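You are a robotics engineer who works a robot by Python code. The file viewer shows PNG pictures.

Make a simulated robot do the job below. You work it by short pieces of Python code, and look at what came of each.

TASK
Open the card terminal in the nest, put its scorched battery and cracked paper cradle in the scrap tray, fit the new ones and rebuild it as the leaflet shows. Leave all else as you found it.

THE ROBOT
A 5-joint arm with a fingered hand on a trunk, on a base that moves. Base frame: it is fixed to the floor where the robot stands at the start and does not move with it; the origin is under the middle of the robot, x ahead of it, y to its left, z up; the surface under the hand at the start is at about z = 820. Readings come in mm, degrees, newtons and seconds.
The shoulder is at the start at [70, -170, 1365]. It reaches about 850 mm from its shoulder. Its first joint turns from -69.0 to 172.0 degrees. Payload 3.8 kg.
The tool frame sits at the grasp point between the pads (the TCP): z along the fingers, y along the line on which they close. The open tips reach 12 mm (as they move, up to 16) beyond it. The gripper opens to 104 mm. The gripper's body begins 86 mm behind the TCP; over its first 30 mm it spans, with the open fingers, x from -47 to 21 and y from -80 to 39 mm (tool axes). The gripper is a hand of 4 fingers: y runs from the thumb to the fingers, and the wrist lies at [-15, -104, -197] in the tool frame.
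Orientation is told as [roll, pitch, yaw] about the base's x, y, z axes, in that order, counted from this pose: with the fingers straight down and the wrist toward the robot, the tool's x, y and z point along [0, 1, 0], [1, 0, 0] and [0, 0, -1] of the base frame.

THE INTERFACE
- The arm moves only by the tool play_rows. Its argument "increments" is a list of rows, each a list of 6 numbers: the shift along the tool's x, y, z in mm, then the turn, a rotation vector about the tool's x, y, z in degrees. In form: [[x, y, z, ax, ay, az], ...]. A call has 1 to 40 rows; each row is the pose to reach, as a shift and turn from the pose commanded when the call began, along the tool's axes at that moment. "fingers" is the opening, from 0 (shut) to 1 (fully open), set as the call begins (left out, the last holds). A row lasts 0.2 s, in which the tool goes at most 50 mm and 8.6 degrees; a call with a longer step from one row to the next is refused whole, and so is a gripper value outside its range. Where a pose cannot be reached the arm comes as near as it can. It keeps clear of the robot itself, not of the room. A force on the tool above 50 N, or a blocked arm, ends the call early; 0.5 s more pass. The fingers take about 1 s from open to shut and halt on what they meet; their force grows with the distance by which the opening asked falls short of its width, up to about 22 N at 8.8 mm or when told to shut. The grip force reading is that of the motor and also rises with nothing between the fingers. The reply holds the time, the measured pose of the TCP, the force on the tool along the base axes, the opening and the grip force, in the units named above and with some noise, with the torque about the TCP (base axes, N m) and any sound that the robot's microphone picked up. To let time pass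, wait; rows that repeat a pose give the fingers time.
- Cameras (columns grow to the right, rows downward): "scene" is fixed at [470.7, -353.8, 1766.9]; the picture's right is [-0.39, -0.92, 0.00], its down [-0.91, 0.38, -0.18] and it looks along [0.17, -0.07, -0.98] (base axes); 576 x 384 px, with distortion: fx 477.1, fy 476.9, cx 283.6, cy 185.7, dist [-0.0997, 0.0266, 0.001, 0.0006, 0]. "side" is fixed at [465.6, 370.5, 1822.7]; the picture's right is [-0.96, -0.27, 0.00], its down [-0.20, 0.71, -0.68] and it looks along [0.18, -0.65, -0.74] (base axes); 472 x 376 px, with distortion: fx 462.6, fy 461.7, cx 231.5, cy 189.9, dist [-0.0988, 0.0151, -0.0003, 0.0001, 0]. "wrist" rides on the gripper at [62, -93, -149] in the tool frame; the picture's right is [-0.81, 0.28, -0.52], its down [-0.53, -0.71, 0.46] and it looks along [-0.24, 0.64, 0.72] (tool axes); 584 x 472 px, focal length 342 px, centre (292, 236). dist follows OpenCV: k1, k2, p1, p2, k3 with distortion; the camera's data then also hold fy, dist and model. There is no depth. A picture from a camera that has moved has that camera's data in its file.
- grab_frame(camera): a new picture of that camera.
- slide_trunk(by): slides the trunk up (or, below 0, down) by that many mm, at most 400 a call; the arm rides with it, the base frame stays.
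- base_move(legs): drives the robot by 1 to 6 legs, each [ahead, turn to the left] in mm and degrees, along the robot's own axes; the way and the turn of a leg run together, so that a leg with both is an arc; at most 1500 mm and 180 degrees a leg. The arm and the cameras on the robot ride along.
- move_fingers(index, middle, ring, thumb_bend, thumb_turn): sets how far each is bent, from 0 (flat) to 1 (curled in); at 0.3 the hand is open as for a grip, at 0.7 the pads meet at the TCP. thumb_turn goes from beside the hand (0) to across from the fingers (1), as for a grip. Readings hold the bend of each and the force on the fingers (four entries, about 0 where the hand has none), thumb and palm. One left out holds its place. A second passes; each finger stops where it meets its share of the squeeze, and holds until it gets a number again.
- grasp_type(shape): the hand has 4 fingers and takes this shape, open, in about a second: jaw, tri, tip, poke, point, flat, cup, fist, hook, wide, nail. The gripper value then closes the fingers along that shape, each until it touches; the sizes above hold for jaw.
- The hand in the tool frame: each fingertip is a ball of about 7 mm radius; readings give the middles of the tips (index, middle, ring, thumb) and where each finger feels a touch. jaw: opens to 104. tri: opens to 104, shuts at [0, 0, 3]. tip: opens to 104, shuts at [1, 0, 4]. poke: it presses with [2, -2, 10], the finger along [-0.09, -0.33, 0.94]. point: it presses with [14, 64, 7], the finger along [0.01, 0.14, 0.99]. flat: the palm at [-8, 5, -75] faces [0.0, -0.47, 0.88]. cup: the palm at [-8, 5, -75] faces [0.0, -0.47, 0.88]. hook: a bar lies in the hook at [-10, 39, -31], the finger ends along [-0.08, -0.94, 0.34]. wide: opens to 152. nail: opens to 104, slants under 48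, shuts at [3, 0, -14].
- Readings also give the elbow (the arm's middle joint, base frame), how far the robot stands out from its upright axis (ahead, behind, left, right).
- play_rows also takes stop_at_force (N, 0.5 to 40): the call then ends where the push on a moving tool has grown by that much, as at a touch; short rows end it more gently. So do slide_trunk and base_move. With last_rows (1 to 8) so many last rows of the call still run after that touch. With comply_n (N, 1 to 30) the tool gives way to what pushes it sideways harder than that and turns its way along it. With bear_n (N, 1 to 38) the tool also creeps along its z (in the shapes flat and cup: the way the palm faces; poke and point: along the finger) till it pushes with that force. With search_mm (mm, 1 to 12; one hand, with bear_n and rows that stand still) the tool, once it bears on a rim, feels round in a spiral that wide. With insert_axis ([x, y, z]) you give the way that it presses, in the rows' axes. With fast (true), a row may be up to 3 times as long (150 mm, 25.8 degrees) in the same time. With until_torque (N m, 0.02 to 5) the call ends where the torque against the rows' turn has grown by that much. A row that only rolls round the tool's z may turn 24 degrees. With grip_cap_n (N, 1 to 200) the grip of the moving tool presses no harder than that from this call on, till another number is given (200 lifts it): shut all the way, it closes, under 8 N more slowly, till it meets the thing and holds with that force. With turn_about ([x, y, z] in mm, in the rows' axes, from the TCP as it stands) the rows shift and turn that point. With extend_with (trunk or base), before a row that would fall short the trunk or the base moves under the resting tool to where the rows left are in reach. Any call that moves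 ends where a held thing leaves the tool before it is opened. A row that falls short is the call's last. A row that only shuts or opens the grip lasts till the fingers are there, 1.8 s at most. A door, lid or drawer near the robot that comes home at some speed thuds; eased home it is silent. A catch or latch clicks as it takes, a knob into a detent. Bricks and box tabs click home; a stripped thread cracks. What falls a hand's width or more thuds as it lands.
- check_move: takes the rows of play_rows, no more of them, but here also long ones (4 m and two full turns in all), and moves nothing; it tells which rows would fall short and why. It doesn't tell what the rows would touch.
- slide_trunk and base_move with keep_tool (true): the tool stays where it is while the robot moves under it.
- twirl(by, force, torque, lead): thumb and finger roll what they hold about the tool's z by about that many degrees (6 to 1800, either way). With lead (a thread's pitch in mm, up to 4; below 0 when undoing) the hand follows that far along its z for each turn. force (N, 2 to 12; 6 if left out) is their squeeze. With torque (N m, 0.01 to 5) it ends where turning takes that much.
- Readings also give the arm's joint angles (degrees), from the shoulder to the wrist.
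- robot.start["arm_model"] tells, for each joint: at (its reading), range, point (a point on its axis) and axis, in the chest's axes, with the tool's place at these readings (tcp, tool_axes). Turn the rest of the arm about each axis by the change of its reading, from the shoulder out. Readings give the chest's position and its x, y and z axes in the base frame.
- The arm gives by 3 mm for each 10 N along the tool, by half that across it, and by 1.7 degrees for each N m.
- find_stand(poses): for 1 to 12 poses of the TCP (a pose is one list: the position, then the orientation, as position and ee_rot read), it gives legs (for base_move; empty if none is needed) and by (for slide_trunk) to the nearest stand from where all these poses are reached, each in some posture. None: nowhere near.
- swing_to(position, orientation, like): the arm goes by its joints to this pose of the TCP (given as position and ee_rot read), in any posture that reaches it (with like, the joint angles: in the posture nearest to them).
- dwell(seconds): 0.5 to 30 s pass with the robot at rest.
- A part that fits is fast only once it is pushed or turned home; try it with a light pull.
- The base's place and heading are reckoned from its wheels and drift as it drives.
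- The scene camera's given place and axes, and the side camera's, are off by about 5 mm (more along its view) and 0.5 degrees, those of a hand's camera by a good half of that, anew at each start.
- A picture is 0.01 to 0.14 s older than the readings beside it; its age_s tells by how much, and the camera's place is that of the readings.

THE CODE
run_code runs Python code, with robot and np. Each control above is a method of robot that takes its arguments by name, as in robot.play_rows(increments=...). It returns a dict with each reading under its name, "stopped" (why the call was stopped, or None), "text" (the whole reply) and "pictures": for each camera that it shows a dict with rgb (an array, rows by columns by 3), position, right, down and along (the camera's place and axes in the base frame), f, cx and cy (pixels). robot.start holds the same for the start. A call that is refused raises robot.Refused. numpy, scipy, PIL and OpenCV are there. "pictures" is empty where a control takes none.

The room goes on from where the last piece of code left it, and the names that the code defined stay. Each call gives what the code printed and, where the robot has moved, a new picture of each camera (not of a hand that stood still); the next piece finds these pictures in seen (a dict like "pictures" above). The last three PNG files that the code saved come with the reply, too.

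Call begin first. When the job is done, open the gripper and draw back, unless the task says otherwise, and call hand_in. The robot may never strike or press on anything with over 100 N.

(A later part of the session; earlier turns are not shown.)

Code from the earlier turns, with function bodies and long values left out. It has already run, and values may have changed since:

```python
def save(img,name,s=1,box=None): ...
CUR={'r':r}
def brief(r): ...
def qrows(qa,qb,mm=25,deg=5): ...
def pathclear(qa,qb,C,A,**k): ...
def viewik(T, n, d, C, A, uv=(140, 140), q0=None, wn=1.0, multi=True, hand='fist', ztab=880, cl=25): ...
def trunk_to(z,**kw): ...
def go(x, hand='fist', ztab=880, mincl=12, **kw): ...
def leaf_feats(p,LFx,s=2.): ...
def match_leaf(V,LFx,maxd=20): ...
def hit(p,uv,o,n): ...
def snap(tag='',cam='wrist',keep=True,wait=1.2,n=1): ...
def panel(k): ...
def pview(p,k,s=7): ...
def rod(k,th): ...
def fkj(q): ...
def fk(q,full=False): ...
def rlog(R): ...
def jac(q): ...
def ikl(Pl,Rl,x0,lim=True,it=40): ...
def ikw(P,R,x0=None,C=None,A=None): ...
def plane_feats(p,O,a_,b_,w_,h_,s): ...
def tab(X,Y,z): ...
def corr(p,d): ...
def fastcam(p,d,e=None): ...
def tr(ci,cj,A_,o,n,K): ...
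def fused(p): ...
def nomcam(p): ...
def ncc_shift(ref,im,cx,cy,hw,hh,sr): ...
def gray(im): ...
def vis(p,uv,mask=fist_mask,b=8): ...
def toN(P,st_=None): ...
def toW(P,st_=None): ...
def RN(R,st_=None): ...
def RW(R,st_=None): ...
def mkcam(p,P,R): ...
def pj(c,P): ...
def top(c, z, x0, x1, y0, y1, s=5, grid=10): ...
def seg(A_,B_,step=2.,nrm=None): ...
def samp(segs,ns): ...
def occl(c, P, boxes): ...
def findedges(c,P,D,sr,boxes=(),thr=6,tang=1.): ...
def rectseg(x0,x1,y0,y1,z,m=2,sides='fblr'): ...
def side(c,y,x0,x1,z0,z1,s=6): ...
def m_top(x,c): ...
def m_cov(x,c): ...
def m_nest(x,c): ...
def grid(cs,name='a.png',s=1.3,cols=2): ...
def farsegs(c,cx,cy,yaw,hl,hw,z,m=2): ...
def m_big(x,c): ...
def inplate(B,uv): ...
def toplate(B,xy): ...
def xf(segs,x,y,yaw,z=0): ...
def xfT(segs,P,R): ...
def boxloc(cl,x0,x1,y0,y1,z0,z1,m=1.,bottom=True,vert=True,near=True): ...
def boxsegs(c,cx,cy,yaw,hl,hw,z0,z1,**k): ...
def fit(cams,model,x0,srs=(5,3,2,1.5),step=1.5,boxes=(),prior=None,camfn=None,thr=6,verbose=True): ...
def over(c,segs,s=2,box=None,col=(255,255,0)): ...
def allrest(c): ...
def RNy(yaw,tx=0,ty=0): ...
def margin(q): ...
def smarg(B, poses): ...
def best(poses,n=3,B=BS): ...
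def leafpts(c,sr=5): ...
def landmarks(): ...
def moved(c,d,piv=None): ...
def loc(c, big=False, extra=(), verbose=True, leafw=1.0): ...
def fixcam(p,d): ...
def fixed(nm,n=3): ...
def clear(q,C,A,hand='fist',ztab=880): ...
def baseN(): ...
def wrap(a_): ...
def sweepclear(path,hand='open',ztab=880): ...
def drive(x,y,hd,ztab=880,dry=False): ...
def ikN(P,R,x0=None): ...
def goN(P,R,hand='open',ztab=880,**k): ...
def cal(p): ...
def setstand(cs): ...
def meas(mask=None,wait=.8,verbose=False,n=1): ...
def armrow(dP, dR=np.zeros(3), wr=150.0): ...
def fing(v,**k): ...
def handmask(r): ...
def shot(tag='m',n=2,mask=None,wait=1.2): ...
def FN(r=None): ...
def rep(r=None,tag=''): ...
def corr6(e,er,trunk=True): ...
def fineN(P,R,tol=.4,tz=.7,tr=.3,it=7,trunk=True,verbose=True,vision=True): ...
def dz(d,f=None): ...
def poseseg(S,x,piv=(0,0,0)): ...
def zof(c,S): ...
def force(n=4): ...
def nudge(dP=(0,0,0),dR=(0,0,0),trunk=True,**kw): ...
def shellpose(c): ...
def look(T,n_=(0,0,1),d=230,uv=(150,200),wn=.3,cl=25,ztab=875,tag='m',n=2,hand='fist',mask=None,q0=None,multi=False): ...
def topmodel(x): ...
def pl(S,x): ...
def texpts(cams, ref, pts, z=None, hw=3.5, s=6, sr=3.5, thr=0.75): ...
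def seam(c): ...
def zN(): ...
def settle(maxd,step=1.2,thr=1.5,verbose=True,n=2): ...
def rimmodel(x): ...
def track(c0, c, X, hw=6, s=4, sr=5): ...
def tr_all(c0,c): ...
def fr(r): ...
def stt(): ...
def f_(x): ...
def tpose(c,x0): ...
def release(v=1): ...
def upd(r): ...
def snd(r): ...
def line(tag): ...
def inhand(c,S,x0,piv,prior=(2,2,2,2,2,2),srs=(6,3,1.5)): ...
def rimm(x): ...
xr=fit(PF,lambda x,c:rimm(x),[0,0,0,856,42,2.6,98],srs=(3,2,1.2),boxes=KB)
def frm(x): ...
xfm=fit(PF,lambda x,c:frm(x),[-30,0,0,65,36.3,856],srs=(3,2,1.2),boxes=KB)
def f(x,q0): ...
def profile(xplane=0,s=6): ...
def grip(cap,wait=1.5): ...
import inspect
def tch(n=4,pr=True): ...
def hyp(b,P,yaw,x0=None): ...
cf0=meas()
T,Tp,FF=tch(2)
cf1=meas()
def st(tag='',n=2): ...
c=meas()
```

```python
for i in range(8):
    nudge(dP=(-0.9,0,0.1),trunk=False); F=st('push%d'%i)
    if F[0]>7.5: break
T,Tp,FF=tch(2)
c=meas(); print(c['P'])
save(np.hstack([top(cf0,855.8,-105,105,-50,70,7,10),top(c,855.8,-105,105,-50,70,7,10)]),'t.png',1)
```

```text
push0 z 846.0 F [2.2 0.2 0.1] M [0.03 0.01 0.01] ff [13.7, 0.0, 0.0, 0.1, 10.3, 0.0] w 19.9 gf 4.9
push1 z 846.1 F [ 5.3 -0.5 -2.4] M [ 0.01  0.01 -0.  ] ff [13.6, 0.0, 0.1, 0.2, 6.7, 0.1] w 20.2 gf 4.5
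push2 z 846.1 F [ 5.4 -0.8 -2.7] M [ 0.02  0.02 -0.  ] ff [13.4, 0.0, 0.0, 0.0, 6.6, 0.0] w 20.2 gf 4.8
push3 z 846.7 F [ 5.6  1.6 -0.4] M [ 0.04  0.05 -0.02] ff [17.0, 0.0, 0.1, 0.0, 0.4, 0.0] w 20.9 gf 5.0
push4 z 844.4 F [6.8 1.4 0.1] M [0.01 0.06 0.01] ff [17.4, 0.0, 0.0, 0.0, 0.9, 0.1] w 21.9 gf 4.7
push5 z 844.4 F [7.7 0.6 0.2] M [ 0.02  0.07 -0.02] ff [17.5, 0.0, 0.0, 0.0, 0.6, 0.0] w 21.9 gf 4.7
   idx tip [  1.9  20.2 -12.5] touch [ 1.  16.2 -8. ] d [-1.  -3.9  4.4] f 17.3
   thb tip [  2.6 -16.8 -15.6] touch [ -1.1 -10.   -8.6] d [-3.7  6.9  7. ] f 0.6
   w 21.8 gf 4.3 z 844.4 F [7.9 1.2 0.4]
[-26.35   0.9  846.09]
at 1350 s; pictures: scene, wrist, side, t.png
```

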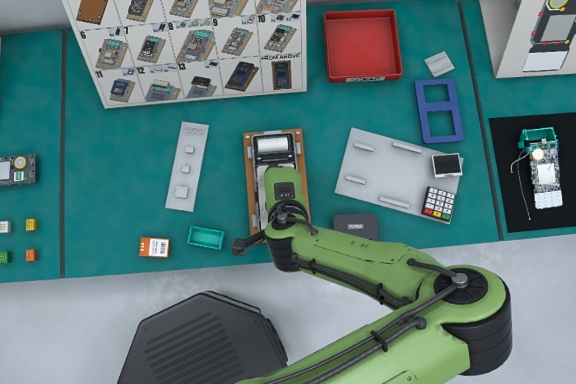

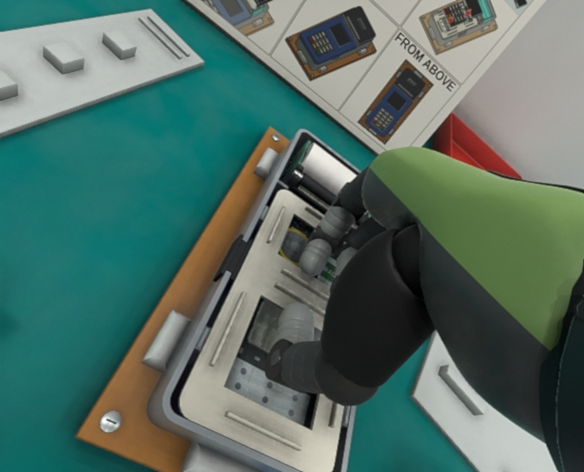

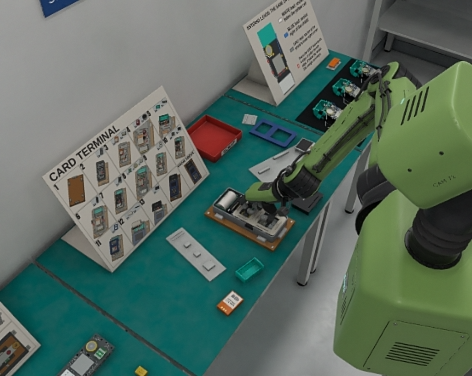

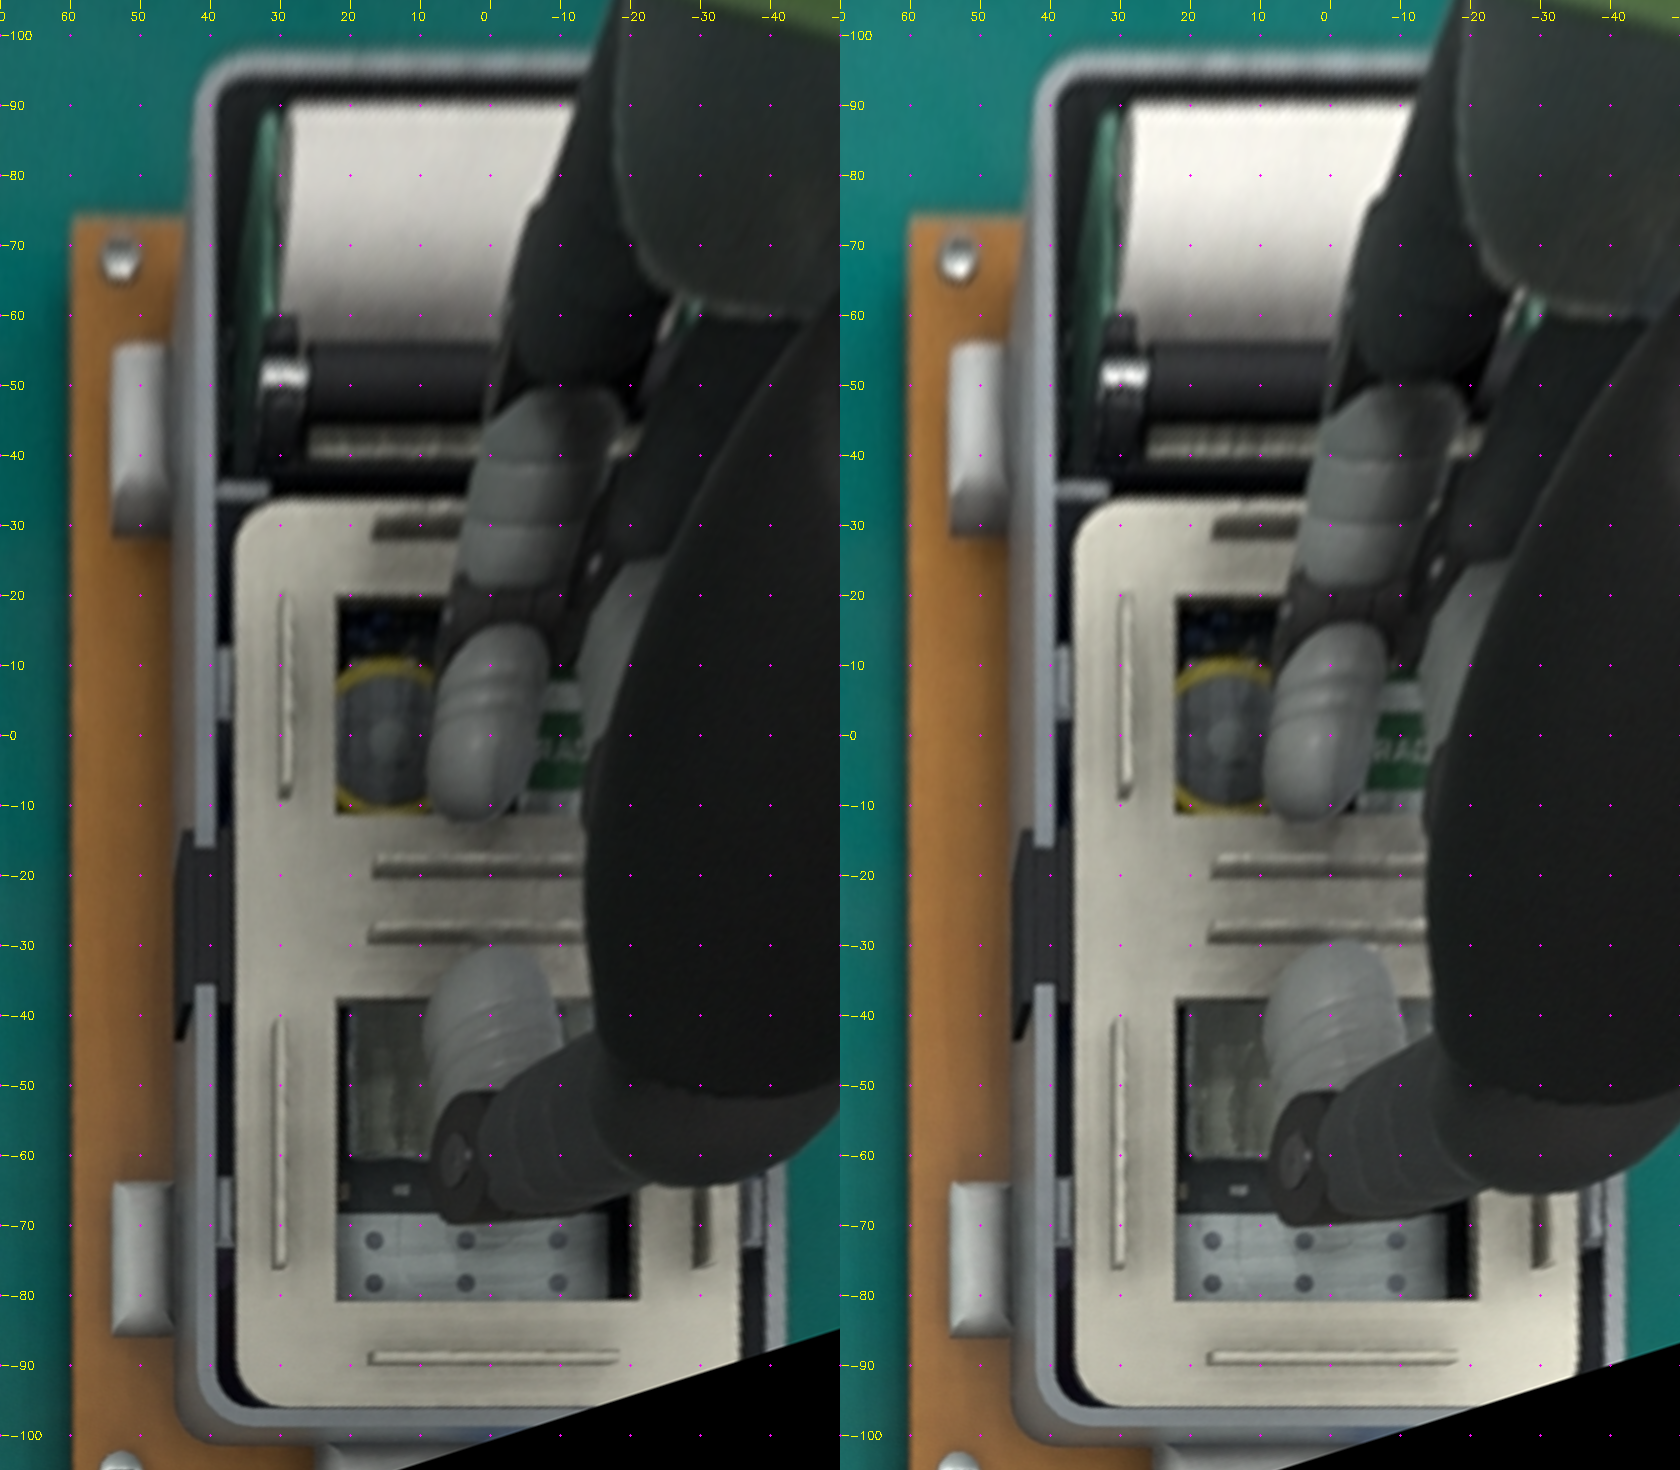

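```python
for i in range(8):
    nudge(dP=(1.0,0,0),trunk=False); F=st('back%d'%i)
    if F[0]<1.5: break
for i in range(3):
    dz(1.2); F=st('up')
    if F[2]<-1.8: break
c=meas(); print(c['P'])
save(np.hstack([top(cf0,855.8,-105,105,-50,70,7,10),top(c,855.8,-105,105,-50,70,7,10)]),'t.png',1)
```

```text
NOTE {'stopped in row 1': 'the held thing left the tool; the commanded pose is now the measured one'}
back0 z 845.0 F [ 5.9  1.2 -1.4] M [ 0.05  0.07 -0.02] ff [17.5, 0.0, 0.0, 0.0, 0.0, 0.0] w 20.5 gf 5.1
back1 z 845.9 F [ 5.1  0.9 -0.6] M [0.02 0.06 0.  ] ff [15.1, 0.1, 0.0, 0.0, 0.1, 0.0] w 20.0 gf 4.9
back2 z 847.8 F [ 4.1 -0.1 -2. ] M [ 0.01  0.07 -0.  ] ff [13.7, 0.0, 0.1, 0.0, 0.0, 0.0] w 19.6 gf 5.2
back3 z 846.8 F [ 3.3 -0.6 -0.8] M [ 0.03  0.05 -0.03] ff [12.2, 0.0, 0.0, 0.0, 0.0, 0.0] w 19.0 gf 4.9
back4 z 847.1 F [ 2.6 -0.9  0.1] M [ 0.02  0.08 -0.04] ff [11.1, 0.1, 0.0, 0.1, 0.1, 0.0] w 18.6 gf 5.1
back5 z 847.4 F [ 1.8 -0.3  0.8] M [0.   0.03 0.  ] ff [10.5, 0.0, 0.0, 0.0, 0.5, 0.0] w 18.6 gf 5.1
back6 z 847.1 F [0.  0.5 0.4] M [-0.02  0.07  0.  ] ff [10.8, 0.0, 0.0, 0.1, 2.2, 0.0] w 18.2 gf 5.4
up z 849.1 F [2.2 0.3 0.4] M [ 0.03  0.06 -0.02] ff [11.3, 0.0, 0.0, 0.0, 2.6, 0.0] w 13.4 gf 4.4
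up z 849.4 F [ 0.6  0.4 -0.1] M [ 0.01  0.08 -0.02] ff [10.8, 0.1, 0.0, 0.0, 3.0, 0.0] w 13.3 gf 5.1
up z 849.9 F [ 2.3 -0.5 -2. ] M [ 0.03  0.05 -0.01] ff [9.4, 0.0, 0.1, 0.1, 1.7, 0.1] w 13.3 gf 5.4
[-21.08   0.86 849.91]
at 1370 s; pictures: scene, wrist, side, t.png
```

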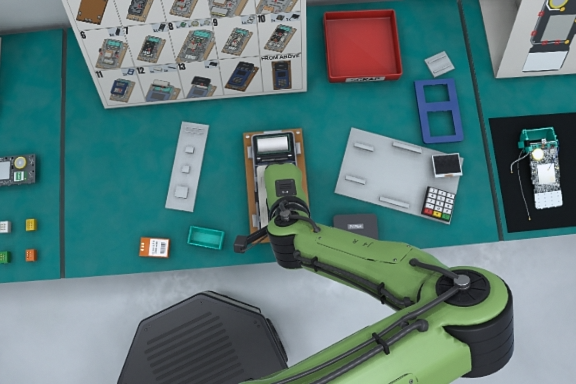

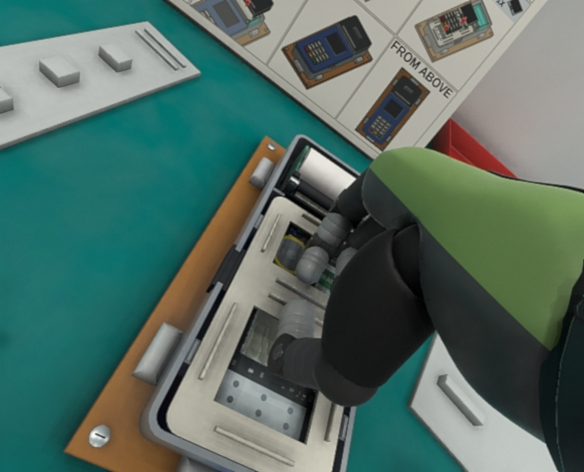

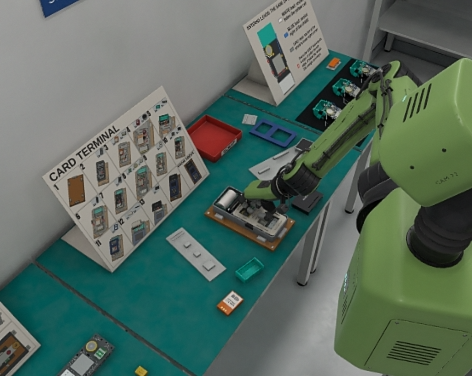

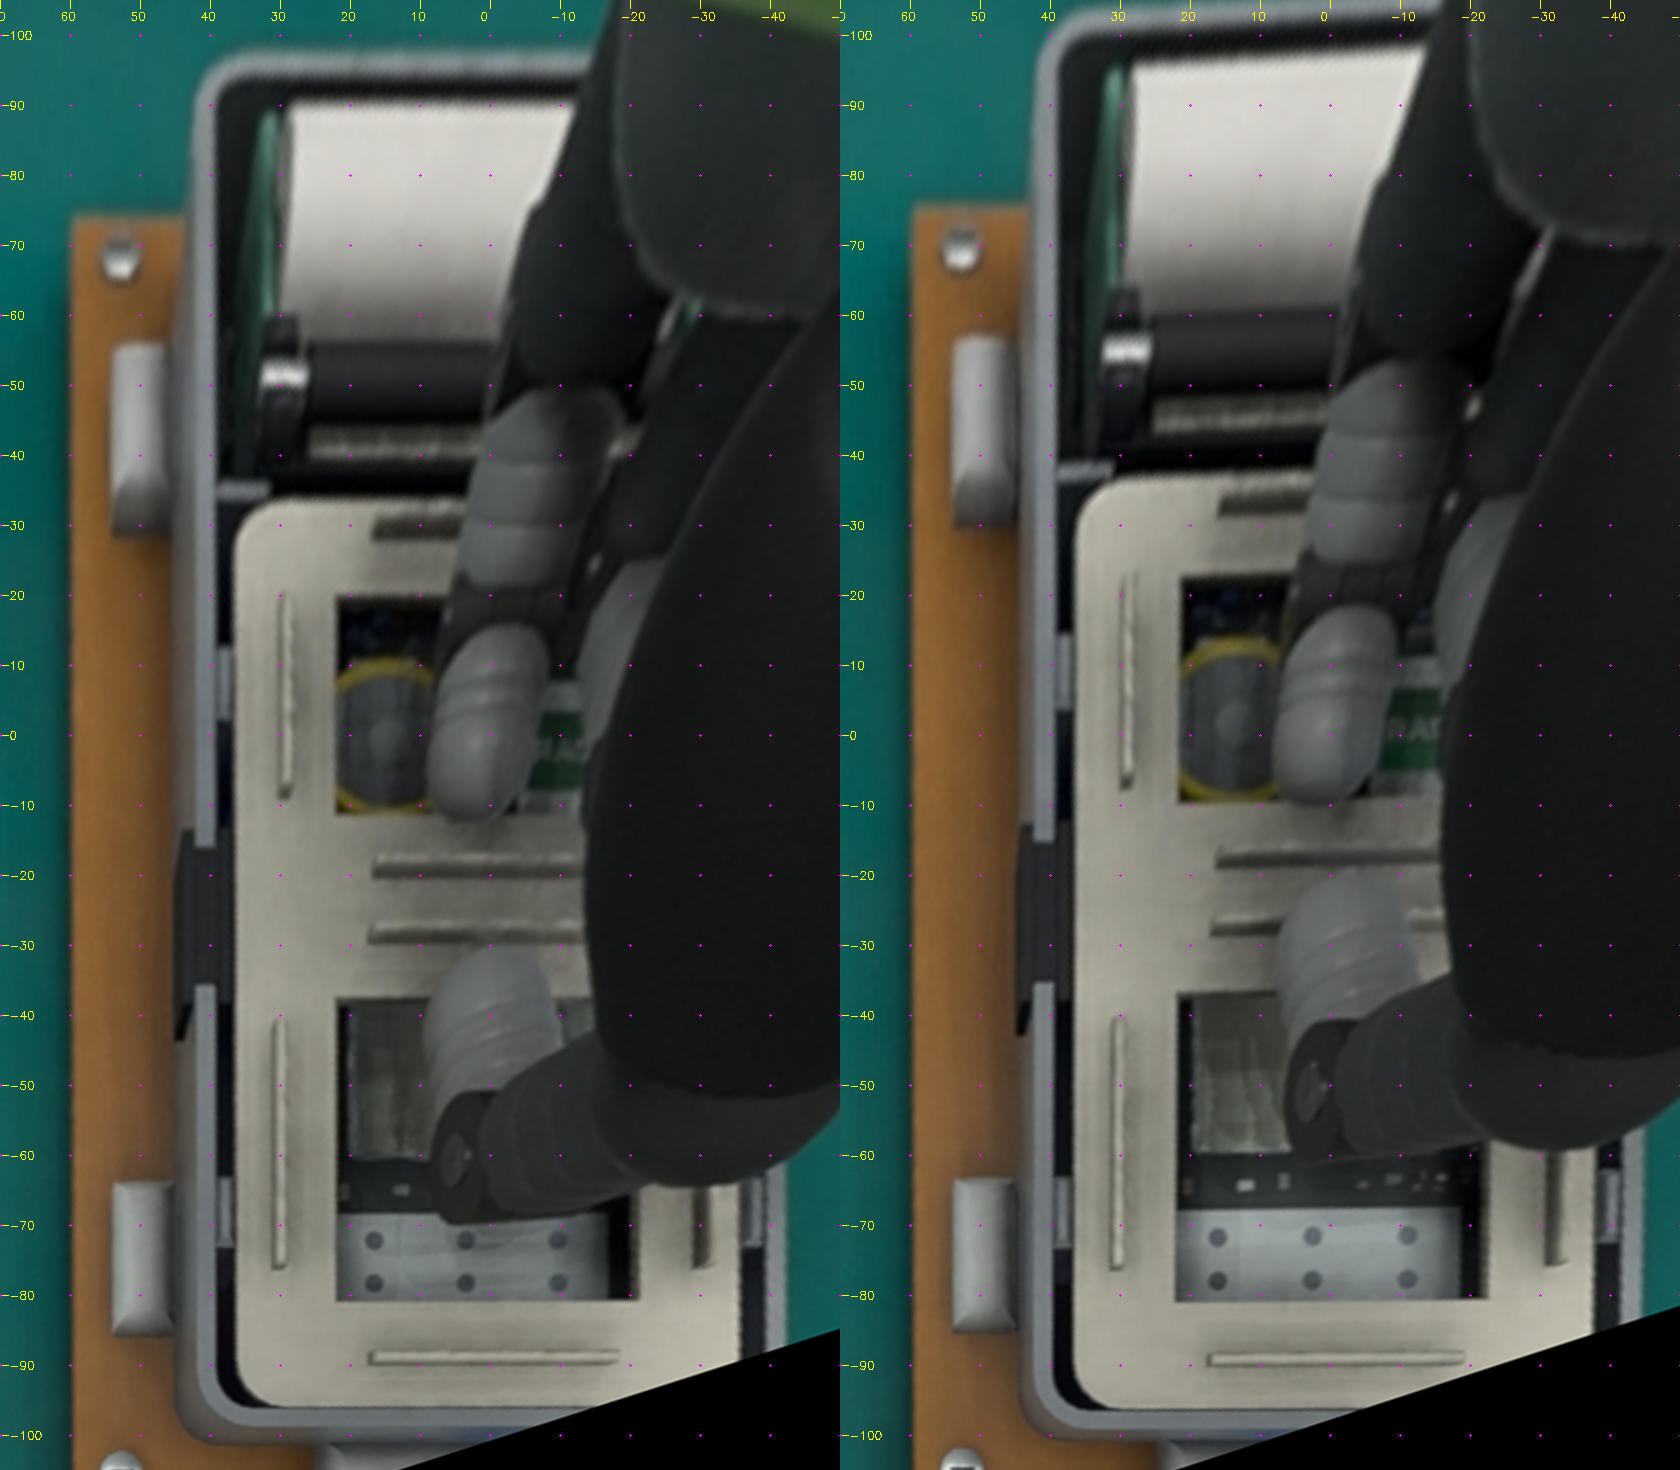

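```python
for i in range(5):
    dz(-1.0); F=st('dn')
    if F[2]>1.5: break
c=meas(); print(c['P'])
a=top(c,855.8,-105,105,-50,70,7,10)
release(0.31); st('open')
c=meas(); print(c['P'])
save(np.hstack([a,top(c,855.8,-105,105,-50,70,7,10)]),'t.png',1)
```

```text
dn z 849.6 F [ 1.   0.7 -2.5] M [-0.    0.07 -0.02] ff [11.1, 0.1, 0.0, 0.1, 4.2, 0.0] w 12.6 gf 4.9
dn z 849.3 F [ 3.3  0.8 -1.5] M [-0.    0.07 -0.02] ff [12.3, 0.0, 0.0, 0.0, 4.5, 0.0] w 12.5 gf 5.1
dn z 847.8 F [ 3.1 -0.2 -1.4] M [ 0.05  0.07 -0.02] ff [14.5, 0.1, 0.0, 0.0, 5.1, 0.0] w 12.5 gf 5.1
dn z 847.4 F [ 3.3 -0.8 -1.4] M [0.06 0.08 0.  ] ff [15.3, 0.1, 0.0, 0.1, 4.8, 0.1] w 12.6 gf 5.1
dn z 847.5 F [ 1.4 -3.6  4.9] M [ 0.06  0.09 -0.02] ff [16.5, 0.1, 0.0, 0.1, 10.6, 0.0] w 12.8 gf 5.3
[-20.88   1.43 846.45]
released w 33.5 [0.0, 0.1, 0.0, 0.1, 0.0, 0.0] []
open z 846.5 F [ 0.3 -0.7  0.4] M [ 0.01 -0.03  0.02] ff [0.0, 0.0, 0.0, 0.0, 0.0, 0.0] w 33.5 gf 0.0
[-20.55   1.49 846.26]
at 1384 s; pictures: scene, wrist, side, t.png
```

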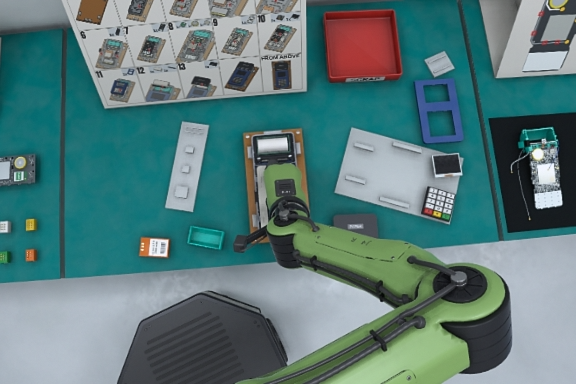

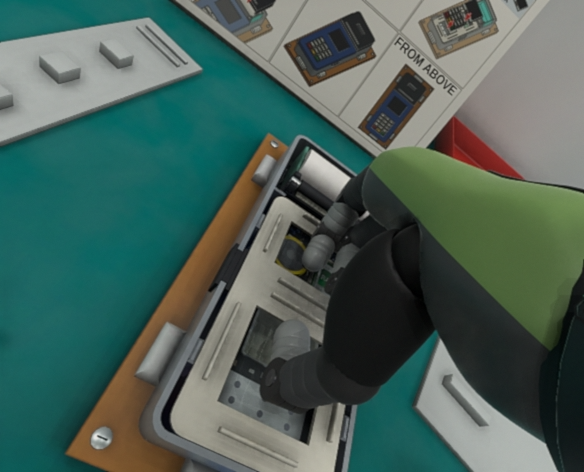

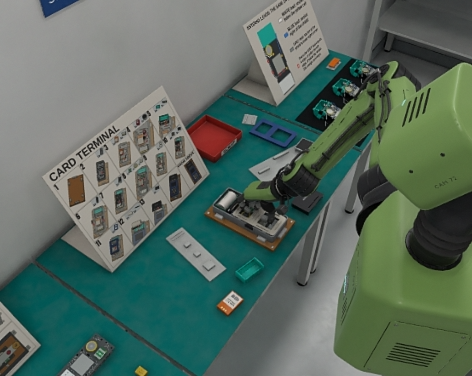

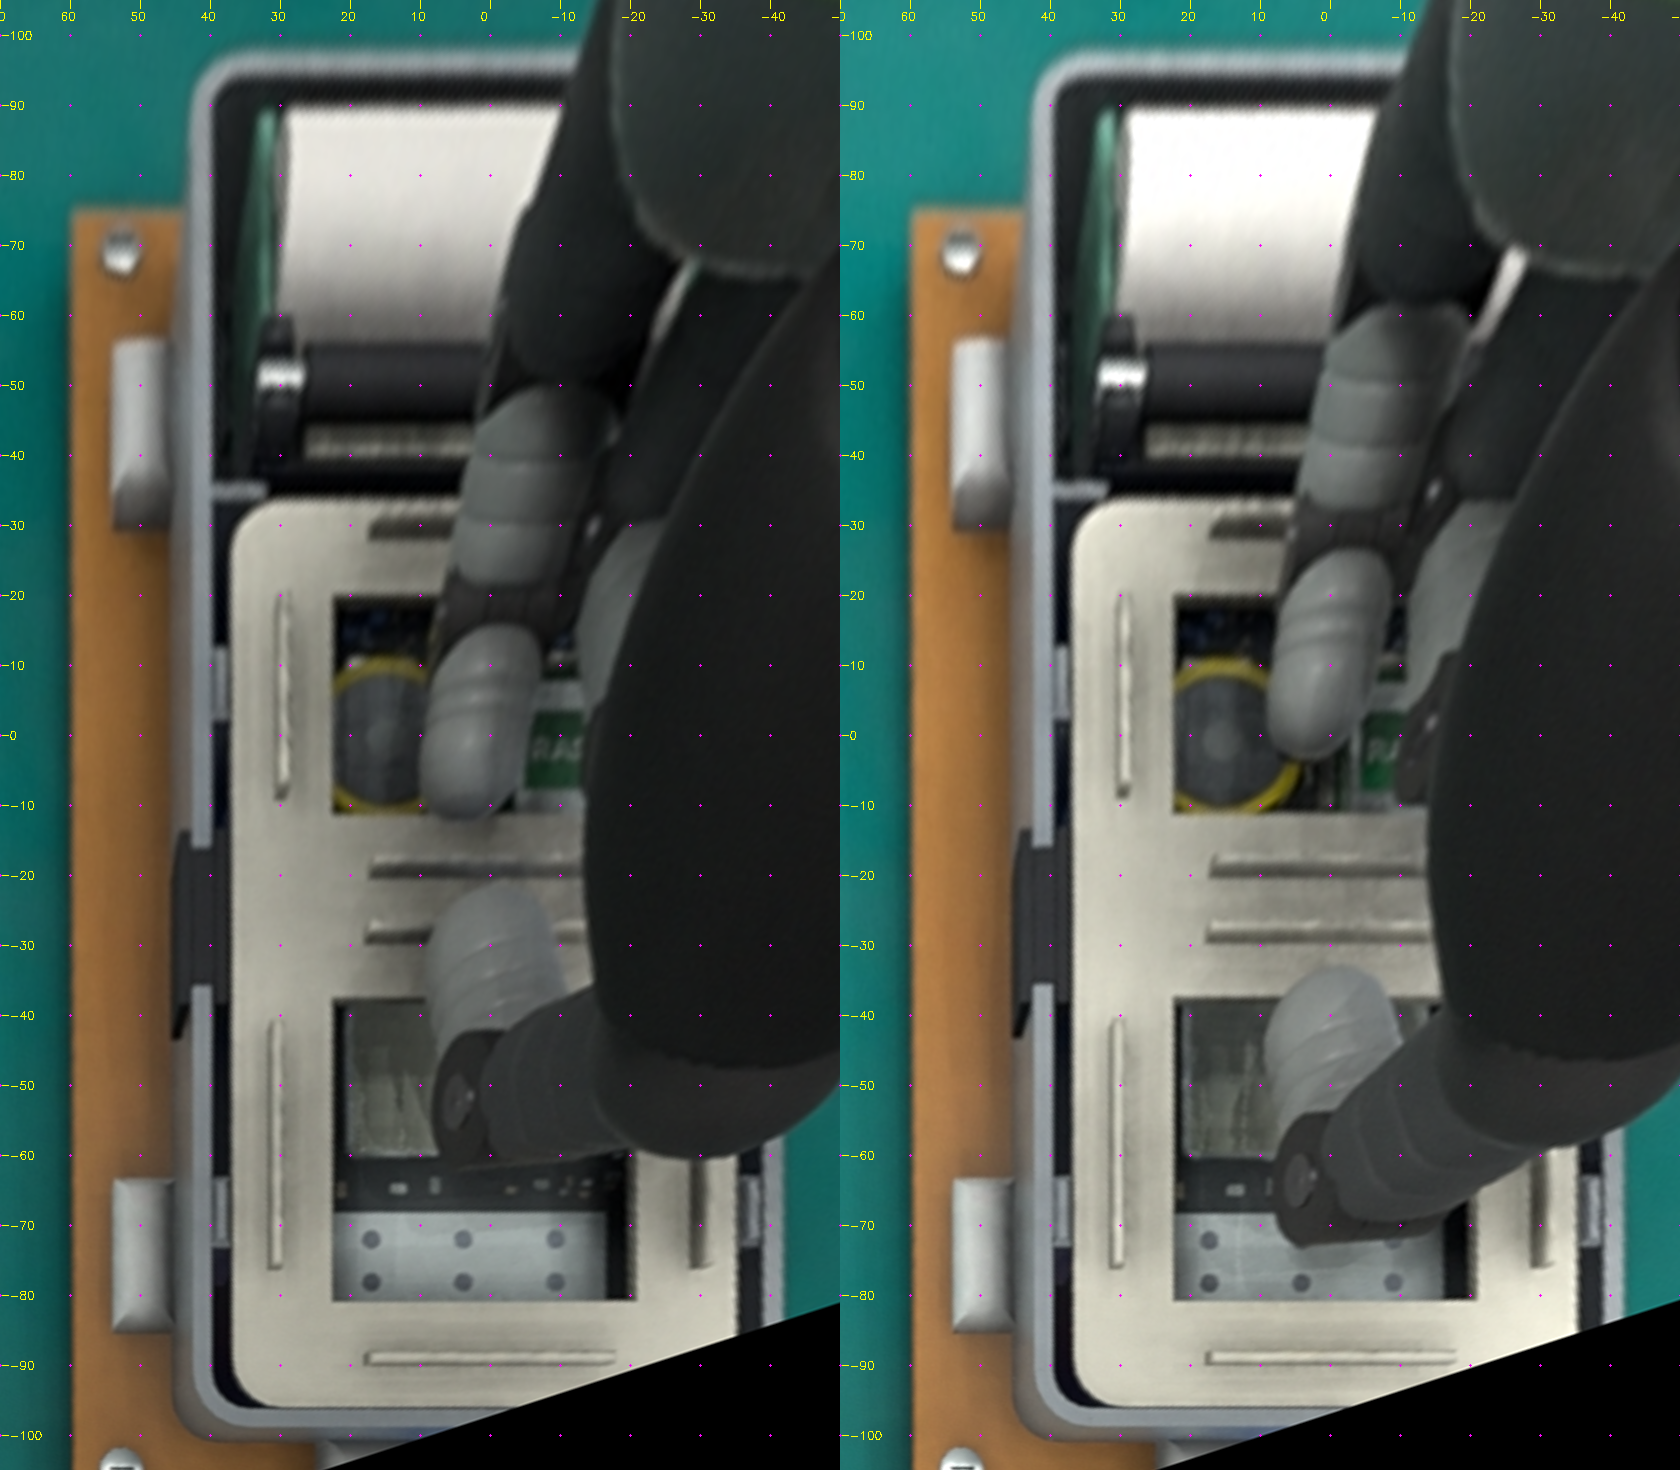

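```python
nudge(dP=(-3,0,0),trunk=False); st()
dz(45)
def tips(n=3):
    T=[]
    for i in range(n):
        upd(robot.dwell(seconds=0.5)); T.append(CUR['r']['fingertips'])
    T=np.mean(T,0); print('bend',CUR['r']['bend'],'idx',np.round(T[0],1),'mid',np.round(T[1],1),'ring',np.round(T[2],1),'thb',np.round(T[3],1)); return T
fing(0.30); tips()
ims=[robot.grab_frame(camera='wrist')['pictures']['wrist']['rgb'][180:450,200:400]]
for b in (0.52,0.55,0.58,0.6):
    upd(robot.move_fingers(thumb_bend=b)); tips(1)
    ims.append(robot.grab_frame(camera='wrist')['pictures']['wrist']['rgb'][180:450,200:400])
save(np.hstack(ims),'n.png',1.7 if False else 1)
```

```text
z 846.4 F [ 0.1 -0.3  0. ] M [ 0.01 -0.01 -0.02] ff [0.0, 0.1, 0.0, 0.1, 0.0, 0.0] w 33.5 gf 0.0
bend [0.7, 0.93, 0.95, 0.5, 1.0] idx [  1.7  22.9 -14. ] mid [ -9.3  -3.6 -47.2] ring [-24.3  -7.2 -55.3] thb [  1.5 -24.  -15.1]
bend [0.7, 0.93, 0.95, 0.38, 1.0] idx [  1.7  22.9 -14. ] mid [ -9.3  -3.6 -47.2] ring [-24.3  -7.2 -55.3] thb [ -7.4 -24.1  -2.5]
bend [0.7, 0.93, 0.95, 0.4, 1.0] idx [  1.7  22.9 -14. ] mid [ -9.3  -3.6 -47.2] ring [-24.3  -7.2 -55.3] thb [ -6.4 -23.2  -1.5]
bend [0.7, 0.93, 0.95, 0.39, 1.0] idx [  1.7  22.9 -14. ] mid [ -9.3  -3.6 -47.2] ring [-24.3  -7.2 -55.3] thb [ -8.  -22.5  -0.1]
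bend [0.7, 0.93, 0.95, 0.4, 1.0] idx [  1.7  22.9 -14. ] mid [ -9.3  -3.6 -47.2] ring [-24.3  -7.2 -55.3] thb [ -6.5 -19.2   1. ]
at 1396 s; pictures: scene, wrist, side, n.png
```

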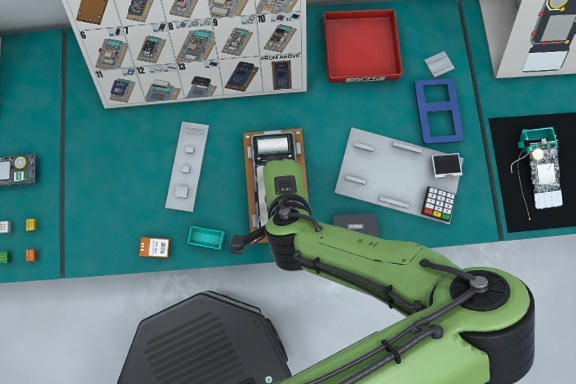

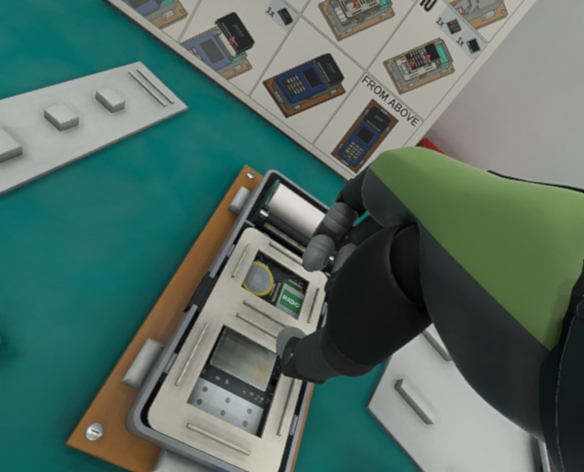

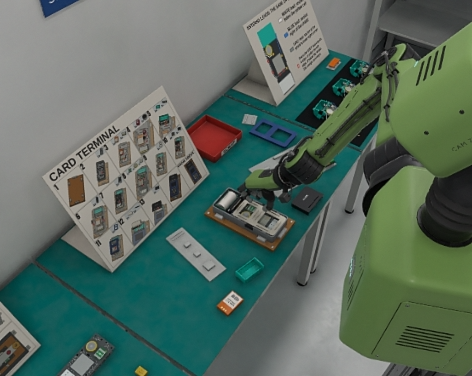

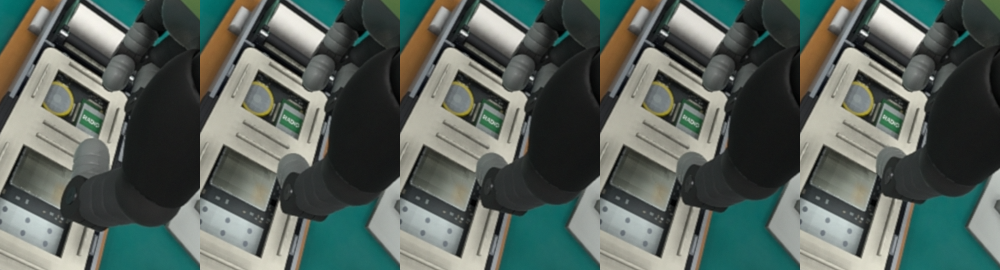

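```python
upd(robot.grasp_type(shape='nail')); fing(0.27); tips(2)
dz(-37)
c=fineN(np.array([-25,2.0,853.]),RNy(0),tol=0.45,tz=1.5,tr=0.3,it=5)
out=settle(c['P'][2]-845.0,step=1.2,thr=1.3)
c=meas(); print(c['P'])
if c['P'][2]>844.9: dz(844.3-c['P'][2]); c=meas(); print(c['P'])
st('down')
for i in range(9):
    nudge(dP=(-1.0,0,0),trunk=False); F=st('hook%d'%i)
    if F[0]>4.5: break
T,Tp,FF=tch(2); c=meas(); print(c['P'],'N touch',[np.round(c['P']+c['R']@t,1) for t in T[[0,3]]], 'tips',[np.round(c['P']+c['R']@t,1) for t in Tp[[0,3]]])
ch0=c; save(c['rgb'],'w.png',2)
```

```text
bend [0.71, 0.93, 0.95, 0.5, 1.0] idx [  1.6  21.2 -14. ] mid [ -9.3  -3.6 -47.2] ring [-25.2  -7.4 -55.4] thb [  1.4 -22.4 -14.5]
fine 1 err [ 0.08 -0.24  0.89] [ 0.21 -0.08 -0.2 ]
settle 851.5:0.2 851.1:-1.0 849.4:-0.1 849.6:0.1 848.2:-0.7 847.1:0.0 845.8:-0.2 845.6:-0.1 F [ 0.37 -0.67 -0.15 -0.01 -0.01  0.  ]
[-25.2    1.88 844.29]
down z 845.6 F [-0.4 -0.1  0.1] M [ 0.01  0.   -0.01] ff [0.1, 0.1, 0.0, 0.0, 0.1, 0.0] w 27.7 gf 0.1
hook0 z 845.4 F [-0.4  0.1  0.8] M [ 0.02 -0.02  0.02] ff [0.8, 0.0, 0.0, 0.0, 0.0, 0.0] w 28.1 gf 0.1
hook1 z 844.0 F [ 1.1 -0.5  0.5] M [-0.01  0.01  0.02] ff [1.1, 0.0, 0.0, 0.1, 0.0, 0.0] w 28.0 gf 0.1
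hook2 z 843.9 F [2.5 0.2 2. ] M [0.01 0.01 0.  ] ff [3.2, 0.0, 0.0, 0.0, 0.0, 0.0] w 28.5 gf 0.0
hook3 z 846.1 F [4.3 0.  1.9] M [-0.01  0.01 -0.01] ff [4.1, 0.1, 0.0, 0.0, 0.0, 0.0] w 28.7 gf 0.1
hook4 z 844.7 F [ 6.8 -0.2  4.8] M [-0.   -0.02 -0.05] ff [8.4, 0.1, 0.0, 0.0, 0.0, 0.0] w 28.6 gf 0.1
   idx tip [  2.2  22.4 -14.8] touch [  1.8  18.1 -10.4] d [-0.4 -4.3  4.4] f 8.6
   thb tip [  1.4 -22.4 -14.5] touch [nan nan nan] d [nan nan nan] f 0.0
   w 28.7 gf 0.0 z 844.7 F [ 7.1 -0.9  4.9]
[-28.09   2.59 844.7 ] N touch [array([-10. ,   4.4, 855.1]), array([nan, nan, nan])] tips [array([ -5.7,   4.8, 859.5]), array([-50.5,   4.3, 859.2])]
at 1422 s; pictures: scene, wrist, side, w.png
```

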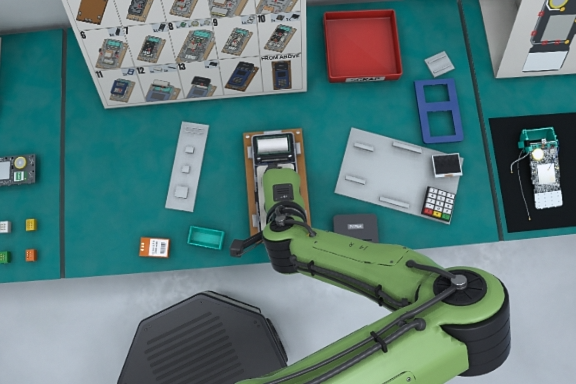

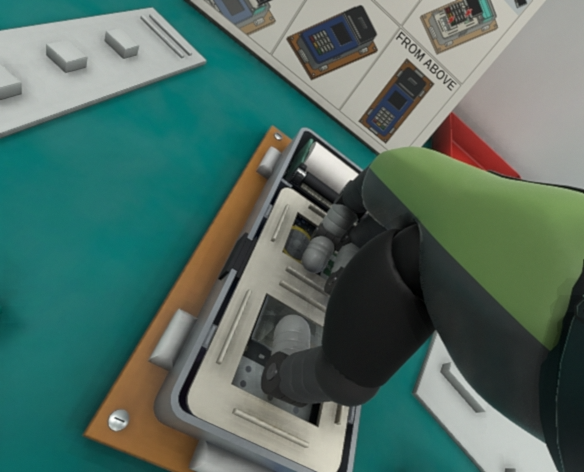

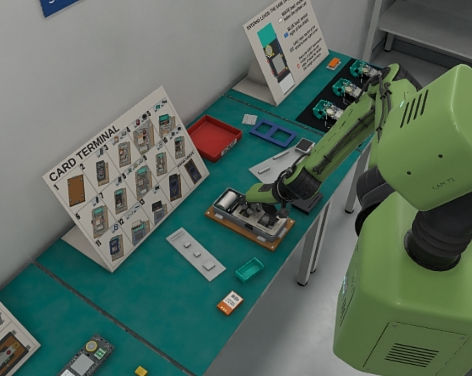

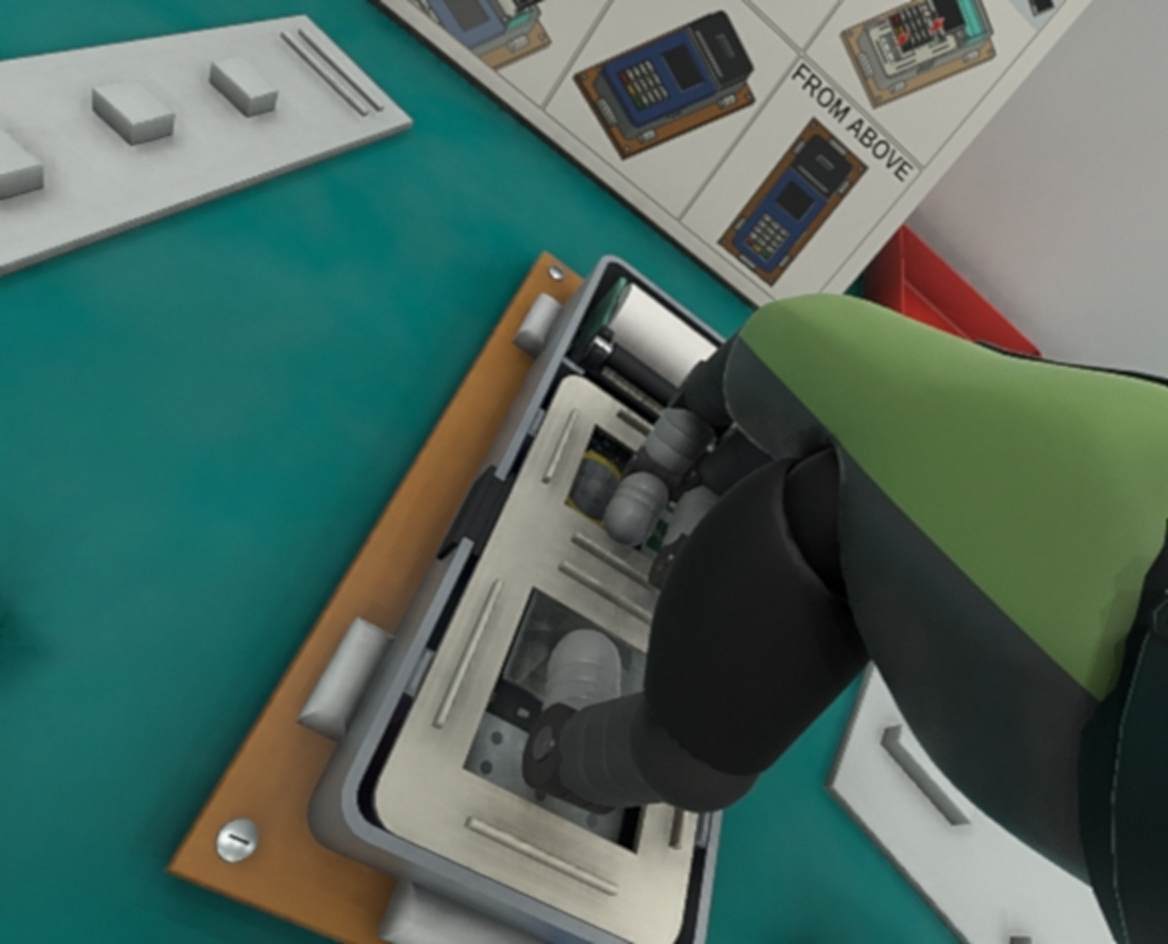

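```python
def stN(tag=''):
    F=st(tag); T,Tp,FF=tch(1,pr=False); c=meas()
    print('    P',np.round(c['P'],1),'touch',[np.round(c['P']+c['R']@t,1).tolist() for t in T if not np.isnan(t[0])],'tips',[np.round(c['P']+c['R']@t,1).tolist() for t in Tp[[0,3]]])
    return F,c
upd(robot.move_fingers(thumb_bend=0.52))
F,c=stN('thumb')
save(c['rgb'],'w.png',2)
```

```text
NOTE {'heard': 'pop'}
thumb z 849.8 F [ 6.7 -2.7 20.5] M [ 0.05  0.39 -0.11] ff [9.9, 0.0, 0.1, 0.0, 25.5, 0.0] w 24.3 gf 17.2
    P [-27.6   5.8 849.6] touch [[-11.1, 5.8, 857.1], [-42.6, 2.5, 849.6]] tips [[-6.9, 7.6, 862.8], [-44.7, -0.9, 857.0]]
at 1426 s; pictures: scene, wrist, side, w.png
```

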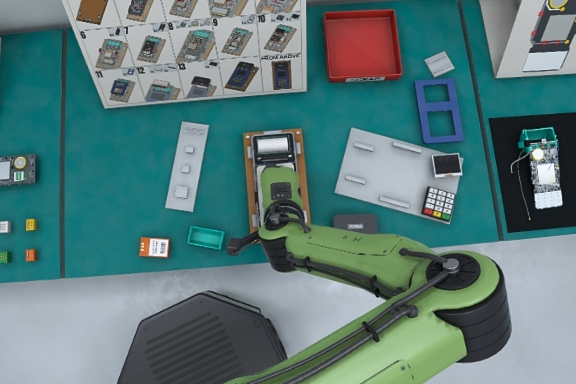

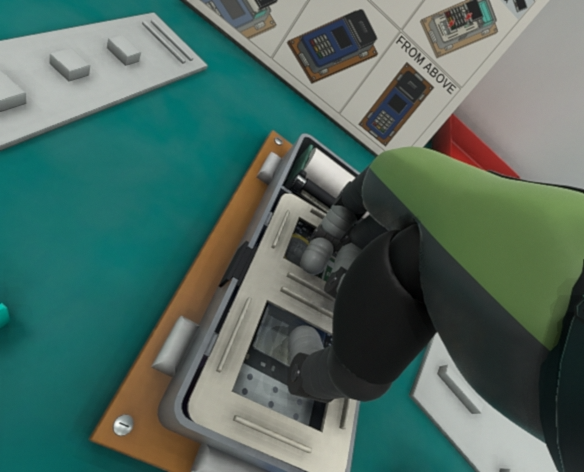

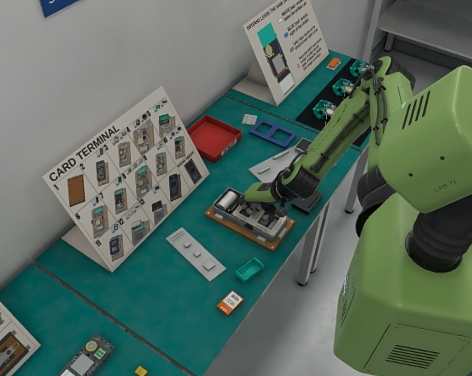

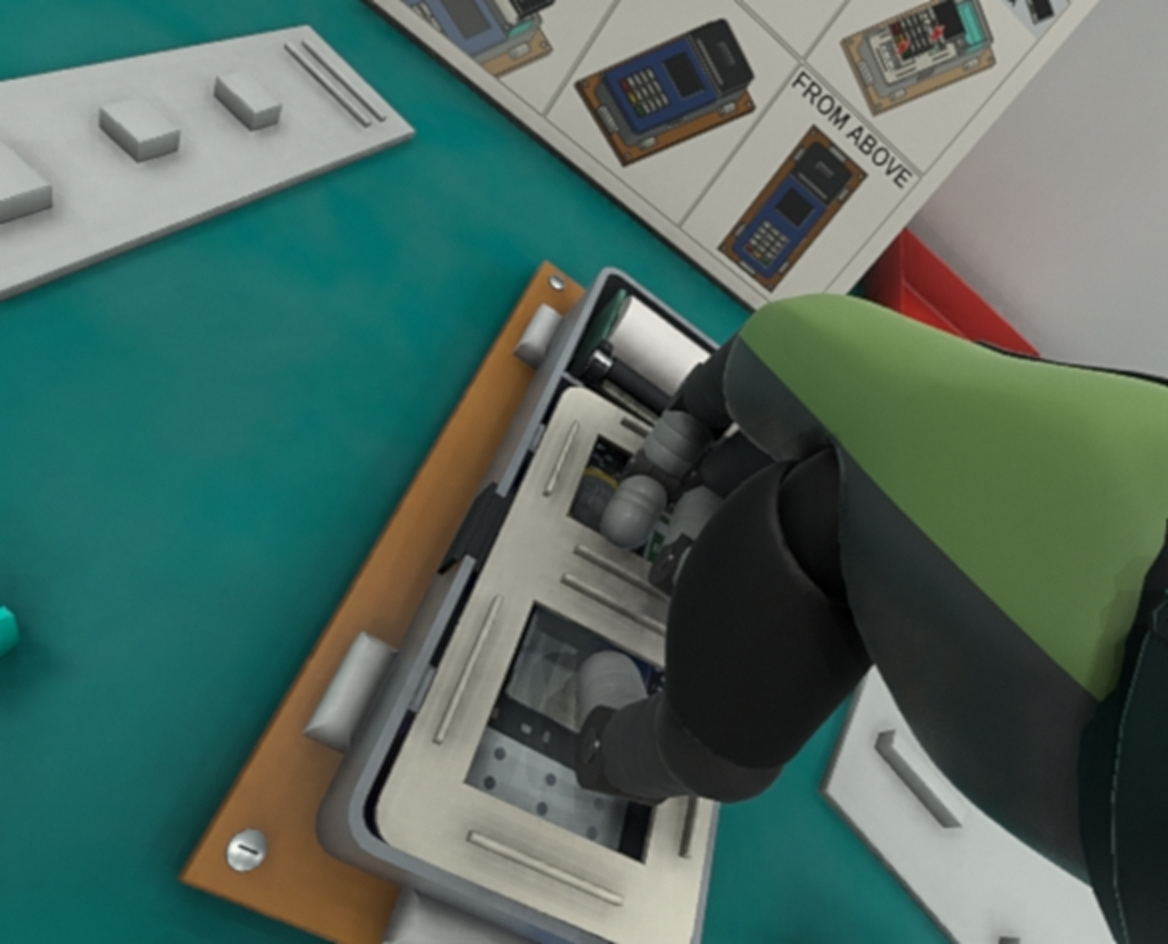

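```python
for i in range(8):
    dz(1.8); F=st('up%d'%i,n=1)
    if F[2]<3: break
F,c=stN('unl')
save(c['rgb'],'w.png',2)
save(np.hstack([top(ch0,855.8,-105,105,-50,70,7,10),top(c,855.8,-105,105,-50,70,7,10)]),'t.png',1)
```

```text
up0 z 851.3 F [11.2  1.5 17.9] M [-0.08  0.4  -0.01] ff [13.3, 0.1, 0.0, 0.0, 17.7, 0.0] w 28.1 gf 16.0
up1 z 851.0 F [11.   1.3 18.4] M [-0.06  0.43 -0.03] ff [10.9, 0.0, 0.0, 0.0, 18.5, 0.1] w 30.5 gf 14.5
up2 z 853.3 F [11.7  1.4 17.4] M [-0.08  0.45 -0.01] ff [9.3, 0.1, 0.0, 0.0, 17.1, 0.0] w 33.6 gf 13.4
up3 z 855.8 F [11.5  1.5 14.6] M [-0.12  0.44 -0.02] ff [9.2, 0.0, 0.1, 0.1, 14.1, 0.0] w 37.3 gf 10.9
up4 z 855.8 F [ 9.3 -1.7  9.4] M [-0.08  0.44  0.06] ff [12.9, 0.0, 0.0, 0.0, 9.2, 0.1] w 53.8 gf 11.7
up5 z 856.1 F [10.  -0.3  1.6] M [-0.03  0.1  -0.04] ff [17.1, 0.0, 0.1, 0.0, 1.8, 0.0] w 56.6 gf 9.7
unl z 856.2 F [ 8.8 -0.2  2.2] M [ 0.01  0.12 -0.02] ff [18.1, 0.0, 0.1, 0.1, 1.2, 0.1] w 56.0 gf 9.6
    P [-28.4   1.  855.5] touch [[-12.0, 2.2, 863.4], [-76.2, -13.7, 847.2]] tips [[-7.3, 2.9, 868.4], [-74.3, -15.2, 853.5]]
at 1437 s; pictures: scene, wrist, side, w.png, t.png
```

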